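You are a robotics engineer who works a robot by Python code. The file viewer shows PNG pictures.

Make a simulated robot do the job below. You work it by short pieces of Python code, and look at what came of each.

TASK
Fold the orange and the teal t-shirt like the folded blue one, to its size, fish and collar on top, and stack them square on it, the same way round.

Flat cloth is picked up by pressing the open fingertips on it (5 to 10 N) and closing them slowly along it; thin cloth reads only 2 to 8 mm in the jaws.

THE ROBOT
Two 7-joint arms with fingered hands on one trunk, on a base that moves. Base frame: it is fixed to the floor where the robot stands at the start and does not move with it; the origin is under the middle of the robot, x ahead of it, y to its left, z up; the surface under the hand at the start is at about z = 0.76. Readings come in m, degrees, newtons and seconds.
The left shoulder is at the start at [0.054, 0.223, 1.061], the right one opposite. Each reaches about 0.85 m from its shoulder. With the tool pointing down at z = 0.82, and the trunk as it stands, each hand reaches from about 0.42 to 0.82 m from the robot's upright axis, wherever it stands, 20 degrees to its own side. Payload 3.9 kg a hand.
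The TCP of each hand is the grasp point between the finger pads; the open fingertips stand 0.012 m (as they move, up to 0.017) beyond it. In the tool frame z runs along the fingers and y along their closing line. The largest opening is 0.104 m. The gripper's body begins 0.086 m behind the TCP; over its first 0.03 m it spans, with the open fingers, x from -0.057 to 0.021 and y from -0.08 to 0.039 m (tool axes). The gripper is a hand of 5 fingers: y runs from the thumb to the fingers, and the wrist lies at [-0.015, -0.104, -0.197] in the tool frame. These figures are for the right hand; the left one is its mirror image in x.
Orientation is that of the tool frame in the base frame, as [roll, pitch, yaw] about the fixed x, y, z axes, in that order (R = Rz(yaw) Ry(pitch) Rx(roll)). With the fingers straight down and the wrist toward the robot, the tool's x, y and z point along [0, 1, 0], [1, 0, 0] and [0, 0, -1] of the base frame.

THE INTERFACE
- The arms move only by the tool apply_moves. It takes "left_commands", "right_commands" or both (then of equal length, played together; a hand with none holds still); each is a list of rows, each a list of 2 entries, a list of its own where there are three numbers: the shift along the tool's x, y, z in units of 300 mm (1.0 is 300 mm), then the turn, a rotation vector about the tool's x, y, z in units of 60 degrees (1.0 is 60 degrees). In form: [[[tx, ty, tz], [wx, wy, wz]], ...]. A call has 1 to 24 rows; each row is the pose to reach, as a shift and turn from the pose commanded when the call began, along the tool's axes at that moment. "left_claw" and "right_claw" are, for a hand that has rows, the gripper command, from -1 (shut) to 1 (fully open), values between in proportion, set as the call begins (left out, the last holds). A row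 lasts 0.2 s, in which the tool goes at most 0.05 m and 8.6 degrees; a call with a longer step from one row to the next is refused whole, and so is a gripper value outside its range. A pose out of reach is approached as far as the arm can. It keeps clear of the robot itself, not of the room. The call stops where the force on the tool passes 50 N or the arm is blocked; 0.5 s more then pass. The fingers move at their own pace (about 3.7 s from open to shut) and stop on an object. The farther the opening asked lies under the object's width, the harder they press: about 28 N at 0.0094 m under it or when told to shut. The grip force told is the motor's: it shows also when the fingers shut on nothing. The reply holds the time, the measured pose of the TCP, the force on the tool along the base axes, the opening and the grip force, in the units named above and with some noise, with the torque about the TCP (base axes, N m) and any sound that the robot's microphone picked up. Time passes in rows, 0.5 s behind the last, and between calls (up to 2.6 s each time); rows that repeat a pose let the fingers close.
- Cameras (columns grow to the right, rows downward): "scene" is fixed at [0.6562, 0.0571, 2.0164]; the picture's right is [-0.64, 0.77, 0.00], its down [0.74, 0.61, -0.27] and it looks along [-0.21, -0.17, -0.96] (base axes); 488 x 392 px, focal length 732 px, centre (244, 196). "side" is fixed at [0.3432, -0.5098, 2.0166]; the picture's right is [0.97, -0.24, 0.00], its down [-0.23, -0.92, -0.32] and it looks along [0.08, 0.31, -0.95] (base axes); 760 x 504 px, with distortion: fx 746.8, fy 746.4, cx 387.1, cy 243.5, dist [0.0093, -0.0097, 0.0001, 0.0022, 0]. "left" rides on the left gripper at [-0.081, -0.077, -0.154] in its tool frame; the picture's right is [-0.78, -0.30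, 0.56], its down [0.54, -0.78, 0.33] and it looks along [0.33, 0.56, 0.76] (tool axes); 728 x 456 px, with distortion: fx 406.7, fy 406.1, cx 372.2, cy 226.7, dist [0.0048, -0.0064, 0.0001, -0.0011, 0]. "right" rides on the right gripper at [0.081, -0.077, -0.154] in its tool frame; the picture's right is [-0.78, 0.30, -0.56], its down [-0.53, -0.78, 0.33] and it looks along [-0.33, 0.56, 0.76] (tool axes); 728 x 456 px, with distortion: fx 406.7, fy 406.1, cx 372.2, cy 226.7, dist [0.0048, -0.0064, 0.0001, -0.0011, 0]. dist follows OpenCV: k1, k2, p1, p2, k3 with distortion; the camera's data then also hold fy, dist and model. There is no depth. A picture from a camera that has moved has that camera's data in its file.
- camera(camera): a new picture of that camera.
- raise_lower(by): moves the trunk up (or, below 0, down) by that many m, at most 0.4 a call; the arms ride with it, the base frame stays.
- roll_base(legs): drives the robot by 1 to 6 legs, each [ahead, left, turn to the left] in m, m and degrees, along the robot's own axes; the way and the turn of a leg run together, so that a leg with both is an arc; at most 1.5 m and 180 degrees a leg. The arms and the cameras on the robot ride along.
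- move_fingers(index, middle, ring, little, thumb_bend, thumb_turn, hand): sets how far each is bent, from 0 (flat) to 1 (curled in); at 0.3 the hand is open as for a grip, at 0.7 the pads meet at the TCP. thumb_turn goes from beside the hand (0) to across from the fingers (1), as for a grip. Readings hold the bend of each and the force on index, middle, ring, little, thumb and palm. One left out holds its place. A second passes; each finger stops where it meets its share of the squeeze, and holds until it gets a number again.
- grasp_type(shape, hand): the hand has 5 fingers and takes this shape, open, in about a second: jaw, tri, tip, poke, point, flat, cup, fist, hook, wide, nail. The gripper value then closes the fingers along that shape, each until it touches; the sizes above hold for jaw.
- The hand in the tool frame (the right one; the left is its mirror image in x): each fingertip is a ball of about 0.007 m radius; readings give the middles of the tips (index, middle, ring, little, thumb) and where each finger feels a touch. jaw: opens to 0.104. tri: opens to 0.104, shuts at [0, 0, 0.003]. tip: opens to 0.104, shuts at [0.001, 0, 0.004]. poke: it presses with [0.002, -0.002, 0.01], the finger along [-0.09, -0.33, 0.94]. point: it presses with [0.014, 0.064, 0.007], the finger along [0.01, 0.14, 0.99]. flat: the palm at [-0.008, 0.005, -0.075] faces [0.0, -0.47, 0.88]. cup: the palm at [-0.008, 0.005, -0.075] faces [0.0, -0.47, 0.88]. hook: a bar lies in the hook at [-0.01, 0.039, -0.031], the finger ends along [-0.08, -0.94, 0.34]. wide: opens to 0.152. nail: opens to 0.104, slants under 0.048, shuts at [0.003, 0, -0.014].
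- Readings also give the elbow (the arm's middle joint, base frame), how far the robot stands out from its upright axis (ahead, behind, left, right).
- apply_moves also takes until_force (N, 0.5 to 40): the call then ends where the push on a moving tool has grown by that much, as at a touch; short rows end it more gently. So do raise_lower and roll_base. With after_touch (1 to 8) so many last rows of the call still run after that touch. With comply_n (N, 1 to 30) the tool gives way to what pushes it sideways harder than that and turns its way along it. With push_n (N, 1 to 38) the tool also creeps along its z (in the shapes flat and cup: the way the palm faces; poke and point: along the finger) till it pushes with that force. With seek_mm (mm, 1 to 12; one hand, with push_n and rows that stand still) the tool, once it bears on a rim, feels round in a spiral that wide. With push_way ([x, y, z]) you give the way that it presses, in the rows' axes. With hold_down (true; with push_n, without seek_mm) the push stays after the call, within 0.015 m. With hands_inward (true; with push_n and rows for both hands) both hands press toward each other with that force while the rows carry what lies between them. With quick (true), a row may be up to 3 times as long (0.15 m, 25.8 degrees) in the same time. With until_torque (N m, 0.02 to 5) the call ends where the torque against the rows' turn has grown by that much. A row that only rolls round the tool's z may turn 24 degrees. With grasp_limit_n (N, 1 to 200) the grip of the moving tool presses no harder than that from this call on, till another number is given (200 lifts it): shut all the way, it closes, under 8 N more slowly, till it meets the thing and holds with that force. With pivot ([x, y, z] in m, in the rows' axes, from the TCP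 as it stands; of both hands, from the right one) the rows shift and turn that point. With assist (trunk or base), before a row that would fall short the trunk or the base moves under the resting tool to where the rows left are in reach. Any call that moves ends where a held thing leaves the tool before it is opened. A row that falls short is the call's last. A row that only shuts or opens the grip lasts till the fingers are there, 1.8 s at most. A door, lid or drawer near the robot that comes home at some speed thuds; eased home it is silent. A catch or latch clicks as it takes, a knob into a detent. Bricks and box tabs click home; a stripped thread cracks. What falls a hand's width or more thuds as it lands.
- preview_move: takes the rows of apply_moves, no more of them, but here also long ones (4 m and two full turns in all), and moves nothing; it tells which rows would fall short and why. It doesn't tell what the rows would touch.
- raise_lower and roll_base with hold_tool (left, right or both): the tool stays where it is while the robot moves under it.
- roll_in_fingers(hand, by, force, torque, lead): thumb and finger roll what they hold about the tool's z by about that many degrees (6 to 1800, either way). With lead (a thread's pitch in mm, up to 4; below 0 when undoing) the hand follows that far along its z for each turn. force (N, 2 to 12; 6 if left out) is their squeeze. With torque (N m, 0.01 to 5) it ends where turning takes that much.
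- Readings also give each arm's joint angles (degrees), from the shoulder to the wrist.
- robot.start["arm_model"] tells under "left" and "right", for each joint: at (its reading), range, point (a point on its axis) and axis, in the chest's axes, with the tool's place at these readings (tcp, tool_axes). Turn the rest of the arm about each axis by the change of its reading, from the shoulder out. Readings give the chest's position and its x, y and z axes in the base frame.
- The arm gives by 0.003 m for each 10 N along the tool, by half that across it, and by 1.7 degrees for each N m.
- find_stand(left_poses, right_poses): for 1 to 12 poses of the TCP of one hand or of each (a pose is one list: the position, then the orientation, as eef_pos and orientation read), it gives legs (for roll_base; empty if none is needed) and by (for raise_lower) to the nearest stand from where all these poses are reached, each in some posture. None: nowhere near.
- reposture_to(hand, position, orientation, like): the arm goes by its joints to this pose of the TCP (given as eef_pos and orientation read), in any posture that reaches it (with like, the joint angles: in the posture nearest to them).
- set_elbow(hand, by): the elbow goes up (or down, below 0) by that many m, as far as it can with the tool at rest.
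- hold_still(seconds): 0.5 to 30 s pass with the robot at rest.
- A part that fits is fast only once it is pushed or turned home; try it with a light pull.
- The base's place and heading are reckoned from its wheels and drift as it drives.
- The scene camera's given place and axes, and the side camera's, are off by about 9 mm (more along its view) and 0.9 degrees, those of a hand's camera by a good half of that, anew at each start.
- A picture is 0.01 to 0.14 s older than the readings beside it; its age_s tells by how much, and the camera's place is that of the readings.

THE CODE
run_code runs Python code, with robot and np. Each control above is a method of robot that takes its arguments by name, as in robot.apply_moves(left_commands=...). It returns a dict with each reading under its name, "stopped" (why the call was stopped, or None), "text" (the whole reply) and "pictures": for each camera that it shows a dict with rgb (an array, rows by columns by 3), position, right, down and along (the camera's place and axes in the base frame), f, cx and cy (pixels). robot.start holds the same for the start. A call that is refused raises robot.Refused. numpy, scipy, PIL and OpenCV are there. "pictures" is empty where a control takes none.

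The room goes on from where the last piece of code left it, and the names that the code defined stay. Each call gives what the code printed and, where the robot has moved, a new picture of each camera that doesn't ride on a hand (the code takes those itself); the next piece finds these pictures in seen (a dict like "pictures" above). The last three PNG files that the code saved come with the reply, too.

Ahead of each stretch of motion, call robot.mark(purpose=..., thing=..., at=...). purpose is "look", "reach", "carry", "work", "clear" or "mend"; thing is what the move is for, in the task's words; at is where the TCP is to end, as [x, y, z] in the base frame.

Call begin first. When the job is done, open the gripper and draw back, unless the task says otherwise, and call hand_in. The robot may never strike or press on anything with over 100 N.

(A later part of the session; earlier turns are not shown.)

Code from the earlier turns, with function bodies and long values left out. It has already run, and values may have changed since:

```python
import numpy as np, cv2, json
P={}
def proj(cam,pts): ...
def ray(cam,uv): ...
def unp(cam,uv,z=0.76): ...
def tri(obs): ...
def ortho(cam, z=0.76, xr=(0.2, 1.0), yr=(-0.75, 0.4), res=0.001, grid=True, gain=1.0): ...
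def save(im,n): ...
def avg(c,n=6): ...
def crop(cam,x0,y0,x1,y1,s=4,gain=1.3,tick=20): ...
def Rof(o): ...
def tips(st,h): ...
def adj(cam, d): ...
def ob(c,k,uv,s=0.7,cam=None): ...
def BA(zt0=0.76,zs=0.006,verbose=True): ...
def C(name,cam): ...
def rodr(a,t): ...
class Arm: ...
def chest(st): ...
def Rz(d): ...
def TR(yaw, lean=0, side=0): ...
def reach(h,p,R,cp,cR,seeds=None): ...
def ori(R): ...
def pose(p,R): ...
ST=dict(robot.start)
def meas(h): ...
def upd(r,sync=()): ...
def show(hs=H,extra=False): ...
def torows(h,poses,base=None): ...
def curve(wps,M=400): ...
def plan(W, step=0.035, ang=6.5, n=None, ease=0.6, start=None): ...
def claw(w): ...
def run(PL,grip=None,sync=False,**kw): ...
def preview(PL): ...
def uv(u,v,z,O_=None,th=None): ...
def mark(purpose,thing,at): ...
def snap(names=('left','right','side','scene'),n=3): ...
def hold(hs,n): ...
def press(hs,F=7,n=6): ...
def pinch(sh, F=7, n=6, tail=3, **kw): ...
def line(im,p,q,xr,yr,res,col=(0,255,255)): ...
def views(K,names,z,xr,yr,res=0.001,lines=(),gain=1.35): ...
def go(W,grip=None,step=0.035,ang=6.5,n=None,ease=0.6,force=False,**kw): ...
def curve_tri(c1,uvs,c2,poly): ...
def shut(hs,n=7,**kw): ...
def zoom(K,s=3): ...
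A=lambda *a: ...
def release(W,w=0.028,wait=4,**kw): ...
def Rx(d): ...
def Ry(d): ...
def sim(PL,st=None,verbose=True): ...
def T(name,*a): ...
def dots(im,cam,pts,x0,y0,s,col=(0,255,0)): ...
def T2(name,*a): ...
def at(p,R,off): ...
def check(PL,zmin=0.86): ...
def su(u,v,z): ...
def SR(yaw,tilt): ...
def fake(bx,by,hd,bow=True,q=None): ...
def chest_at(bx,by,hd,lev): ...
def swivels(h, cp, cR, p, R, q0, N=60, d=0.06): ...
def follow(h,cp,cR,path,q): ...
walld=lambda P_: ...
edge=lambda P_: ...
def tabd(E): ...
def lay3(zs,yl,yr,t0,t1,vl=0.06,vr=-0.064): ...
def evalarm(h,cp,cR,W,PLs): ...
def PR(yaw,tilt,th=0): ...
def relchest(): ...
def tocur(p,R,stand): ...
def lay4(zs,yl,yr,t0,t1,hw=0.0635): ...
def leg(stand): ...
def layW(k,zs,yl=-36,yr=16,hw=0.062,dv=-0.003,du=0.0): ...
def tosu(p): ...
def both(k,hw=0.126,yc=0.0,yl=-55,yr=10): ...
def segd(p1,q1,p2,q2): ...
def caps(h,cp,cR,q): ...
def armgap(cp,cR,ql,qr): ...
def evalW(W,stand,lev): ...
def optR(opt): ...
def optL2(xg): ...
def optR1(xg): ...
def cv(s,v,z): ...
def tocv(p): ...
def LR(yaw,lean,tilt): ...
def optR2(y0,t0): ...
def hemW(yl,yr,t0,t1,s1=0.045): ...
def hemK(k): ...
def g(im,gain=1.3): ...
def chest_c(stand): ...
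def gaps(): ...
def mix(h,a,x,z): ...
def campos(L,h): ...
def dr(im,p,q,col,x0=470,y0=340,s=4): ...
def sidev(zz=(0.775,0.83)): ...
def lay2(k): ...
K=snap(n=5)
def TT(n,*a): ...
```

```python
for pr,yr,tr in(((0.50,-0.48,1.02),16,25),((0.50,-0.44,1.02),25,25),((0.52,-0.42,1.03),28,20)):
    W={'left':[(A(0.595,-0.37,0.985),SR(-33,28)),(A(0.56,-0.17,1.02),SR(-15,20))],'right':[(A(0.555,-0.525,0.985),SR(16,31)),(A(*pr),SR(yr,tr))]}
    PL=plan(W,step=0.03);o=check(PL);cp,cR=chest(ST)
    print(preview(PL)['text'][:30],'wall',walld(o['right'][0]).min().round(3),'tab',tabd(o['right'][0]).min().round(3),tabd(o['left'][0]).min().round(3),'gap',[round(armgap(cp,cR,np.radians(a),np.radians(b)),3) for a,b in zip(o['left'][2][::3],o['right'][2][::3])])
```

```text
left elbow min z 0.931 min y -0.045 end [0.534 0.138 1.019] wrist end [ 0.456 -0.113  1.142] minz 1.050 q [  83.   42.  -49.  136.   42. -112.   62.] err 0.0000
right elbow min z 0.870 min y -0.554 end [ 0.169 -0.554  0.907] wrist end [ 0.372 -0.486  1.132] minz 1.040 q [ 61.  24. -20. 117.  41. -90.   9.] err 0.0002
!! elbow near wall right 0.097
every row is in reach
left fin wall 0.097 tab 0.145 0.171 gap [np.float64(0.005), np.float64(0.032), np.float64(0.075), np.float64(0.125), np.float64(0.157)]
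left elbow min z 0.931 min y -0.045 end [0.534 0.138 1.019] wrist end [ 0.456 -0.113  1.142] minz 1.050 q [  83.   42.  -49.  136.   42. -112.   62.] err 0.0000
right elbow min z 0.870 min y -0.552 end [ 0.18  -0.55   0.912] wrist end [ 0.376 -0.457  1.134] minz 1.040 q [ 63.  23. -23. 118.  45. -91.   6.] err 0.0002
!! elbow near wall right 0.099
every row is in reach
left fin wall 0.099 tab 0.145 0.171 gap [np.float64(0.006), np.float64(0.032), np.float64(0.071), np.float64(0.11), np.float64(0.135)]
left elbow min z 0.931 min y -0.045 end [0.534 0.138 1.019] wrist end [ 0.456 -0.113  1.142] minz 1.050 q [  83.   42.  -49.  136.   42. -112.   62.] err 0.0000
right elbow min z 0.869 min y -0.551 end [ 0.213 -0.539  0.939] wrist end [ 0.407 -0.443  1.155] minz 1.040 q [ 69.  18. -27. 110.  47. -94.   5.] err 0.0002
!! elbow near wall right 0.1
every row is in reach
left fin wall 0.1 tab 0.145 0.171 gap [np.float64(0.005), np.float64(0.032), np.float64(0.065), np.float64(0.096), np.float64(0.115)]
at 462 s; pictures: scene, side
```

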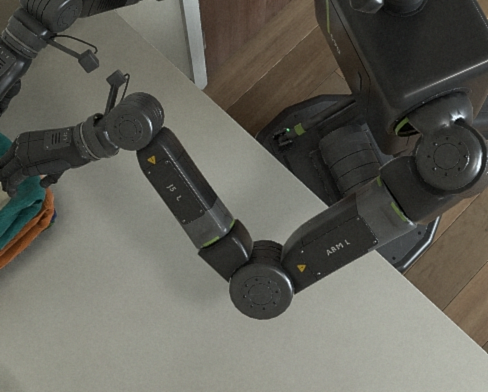

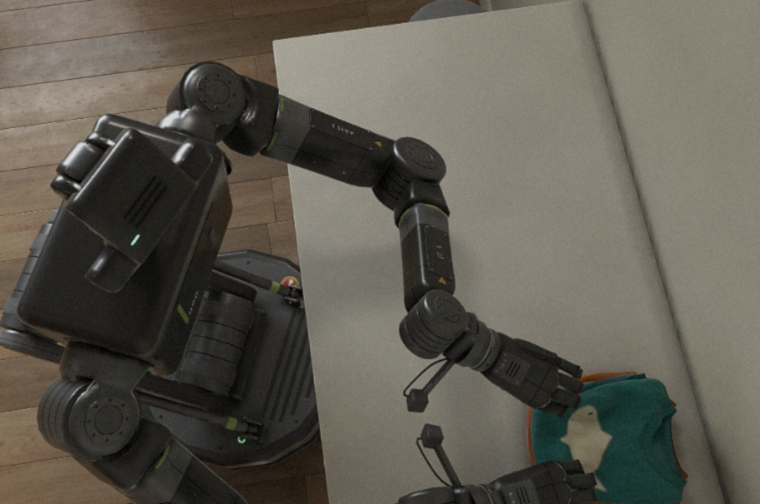

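```python
W={'left':[(A(0.615,-0.37,0.985),SR(-34,32)),(A(0.65,-0.16,1.03),SR(-18,30))],'right':[(A(0.585,-0.515,0.985),SR(18,32)),(A(0.56,-0.37,1.04),SR(28,26))]}
PL=plan(W,step=0.025);o=check(PL);cp,cR=chest(ST)
wd=walld(o['right'][0]).min()
print(preview(PL)['text'][:30],'wall',wd.round(3),'gap',[round(float(armgap(cp,cR,np.radians(a),np.radians(b))),3) for a,b in zip(o['left'][2][::2],o['right'][2][::2])])
if wd>0.108:
    mark('clear','teal t-shirt',(0.56,-0.37,1.04))
    r=go(W,step=0.025,grip={'left':0.104,'right':0.104})
    show()
    K=snap(n=5)
    save(np.vstack([g(P['left']['rgb']),g(P['right']['rgb'])]),'/tmp/a.png')
    save(sidev((0.795,0.85)),'/tmp/b.png')
```

```text
left elbow min z 0.930 min y -0.043 end [0.509 0.137 0.938] wrist end [ 0.53  -0.096  1.131] minz 1.046 q [ 63.  38. -28. 128.  24. -99.  34.] err 0.0001
right elbow min z 0.870 min y -0.537 end [ 0.243 -0.505  0.937] wrist end [ 0.435 -0.39   1.153] minz 1.037 q [ 70.  11. -31. 108.  37. -90.   7.] err 0.0002
every row is in reach
left fin wall 0.113 gap [0.007, 0.014, 0.028, 0.041, 0.056, 0.071, 0.085, 0.096]
t=466.3 stopped: None
  l [0.6504, -0.1583, 1.0294] [151.4, -8.7, 61.3] F [-0.1, 0.2, 0.2] w 0.0953 g 0.1 elb [0.508, 0.138, 0.938]
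  r [0.56, -0.3691, 1.0406] [156.6, 11.8, 102.8] F [-0.6, -0.5, 0.2] w 0.104 g 0.1 elb [0.237, -0.518, 0.948]
at 468 s; pictures: scene, side, a.png, b.png
```

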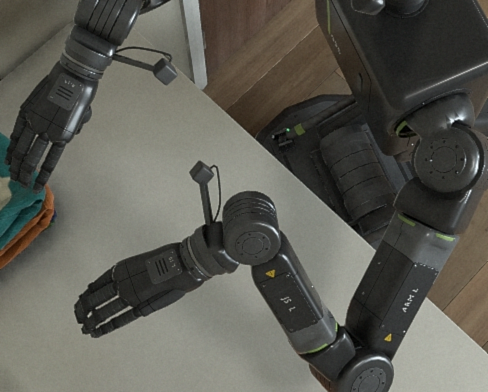

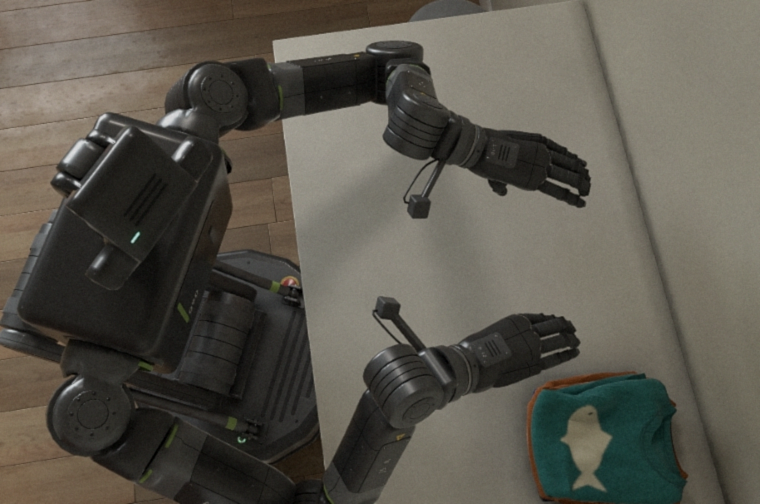

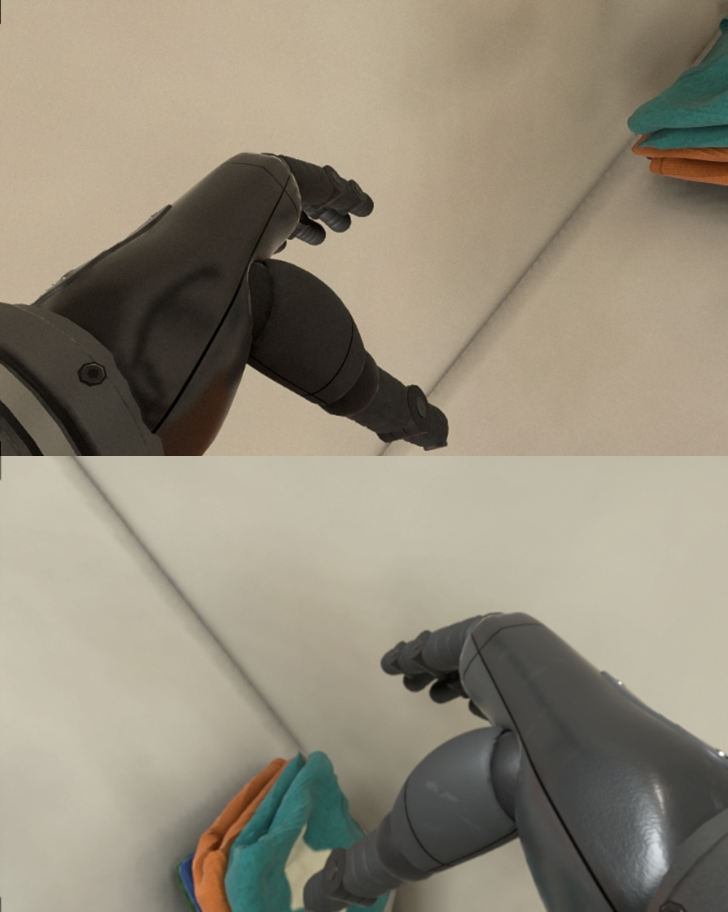

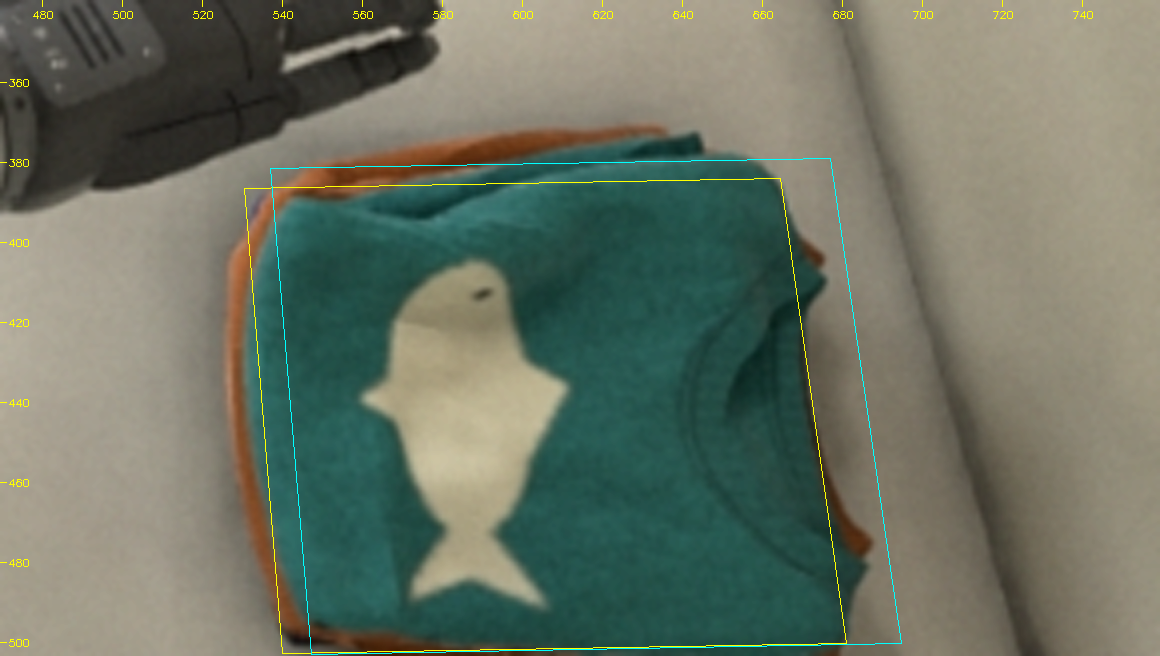

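```python
s0=robot.start['pictures']['side']
a=crop(s0,500,350,720,504,s=4,gain=1.5);b=crop(P['side'],500,350,720,504,s=4,gain=1.5)
save(np.vstack([a,b]),'/tmp/a.png')
def m(n,uv_,z): 
    p=np.ravel(tosu(unp(K['side'],uv_,z)));print(n,np.round(p[:2],3));return p
for n,uv_,z in(('teal near',(531,440),0.855),('teal tipL',(676,410),0.833),('teal tipR',(686,481),0.833),('teal hemL',(644,373),0.835),('teal right',(620,502),0.845),('teal near L',(541,389),0.86),('teal near R',(547,495),0.86),
  ('or near',(526,435),0.822),('or tipL',(675,404),0.81),('or tipR',(687,475),0.81),('or hemL',(632,371),0.805),('or near R',(541,496),0.825)): m(n,uv_,z)
save(np.hstack([crop(P['left'],600,0,728,220,s=4,gain=1.7),cv2.resize(crop(P['right'],160,270,400,456,s=4,gain=1.3),(1135,880))]),'/tmp/b.png')
```

```text
teal near [-0.017  0.001]
teal tipL [0.214 0.044]
teal tipR [ 0.213 -0.061]
teal hemL [0.171 0.101]
teal right [ 0.108 -0.089]
teal near L [0.003 0.076]
teal near R [-0.002 -0.077]
or near [-0.018  0.011]
or tipL [0.222 0.055]
or tipR [ 0.225 -0.052]
or hemL [0.163 0.109]
or near R [-0.004 -0.079]
at 468 s; pictures: a.png, b.png
```

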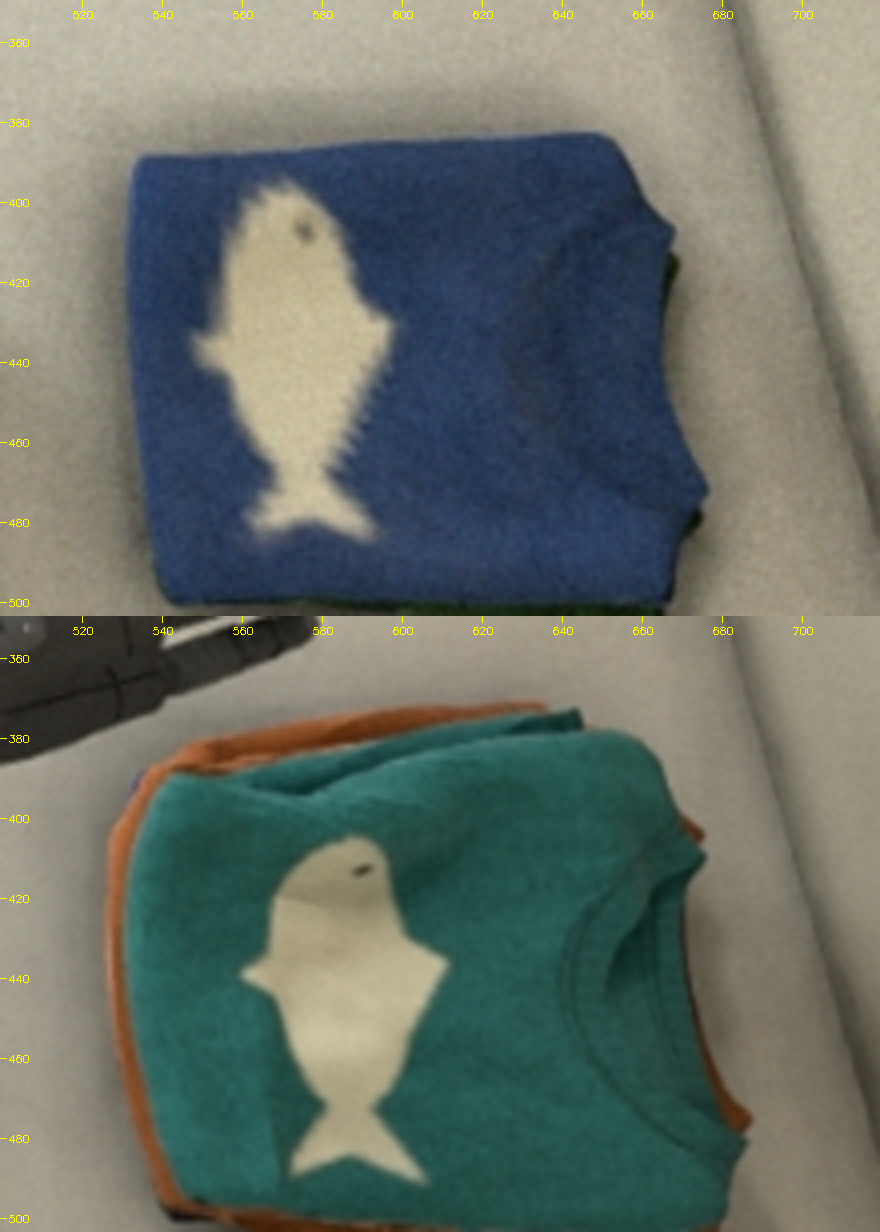

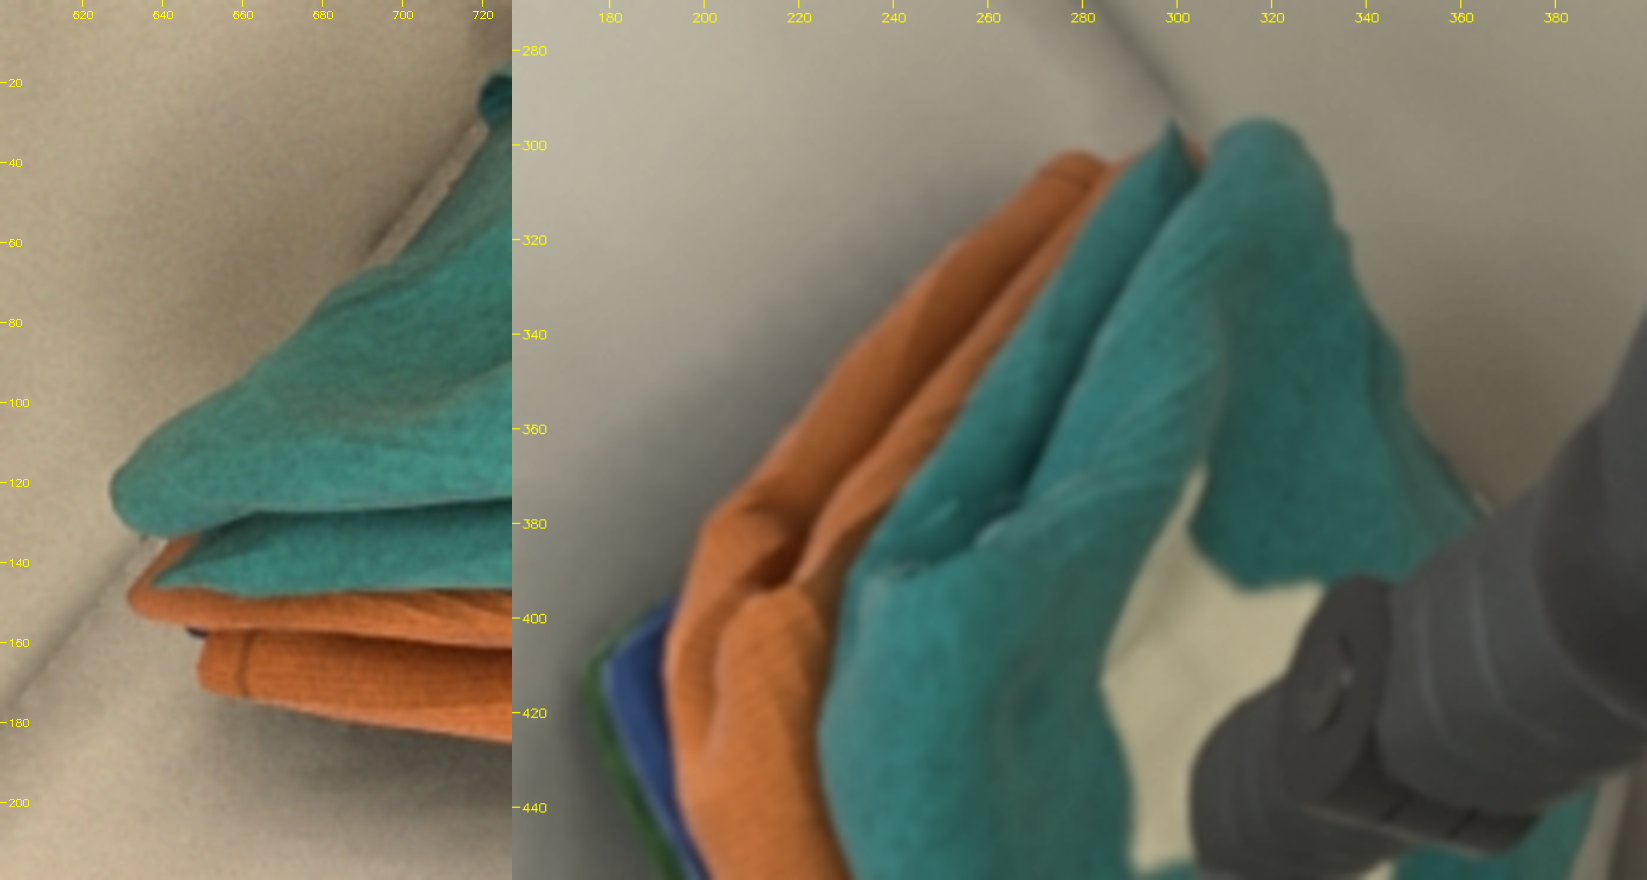

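Request:
hand_in()

```text
Handed in.
```

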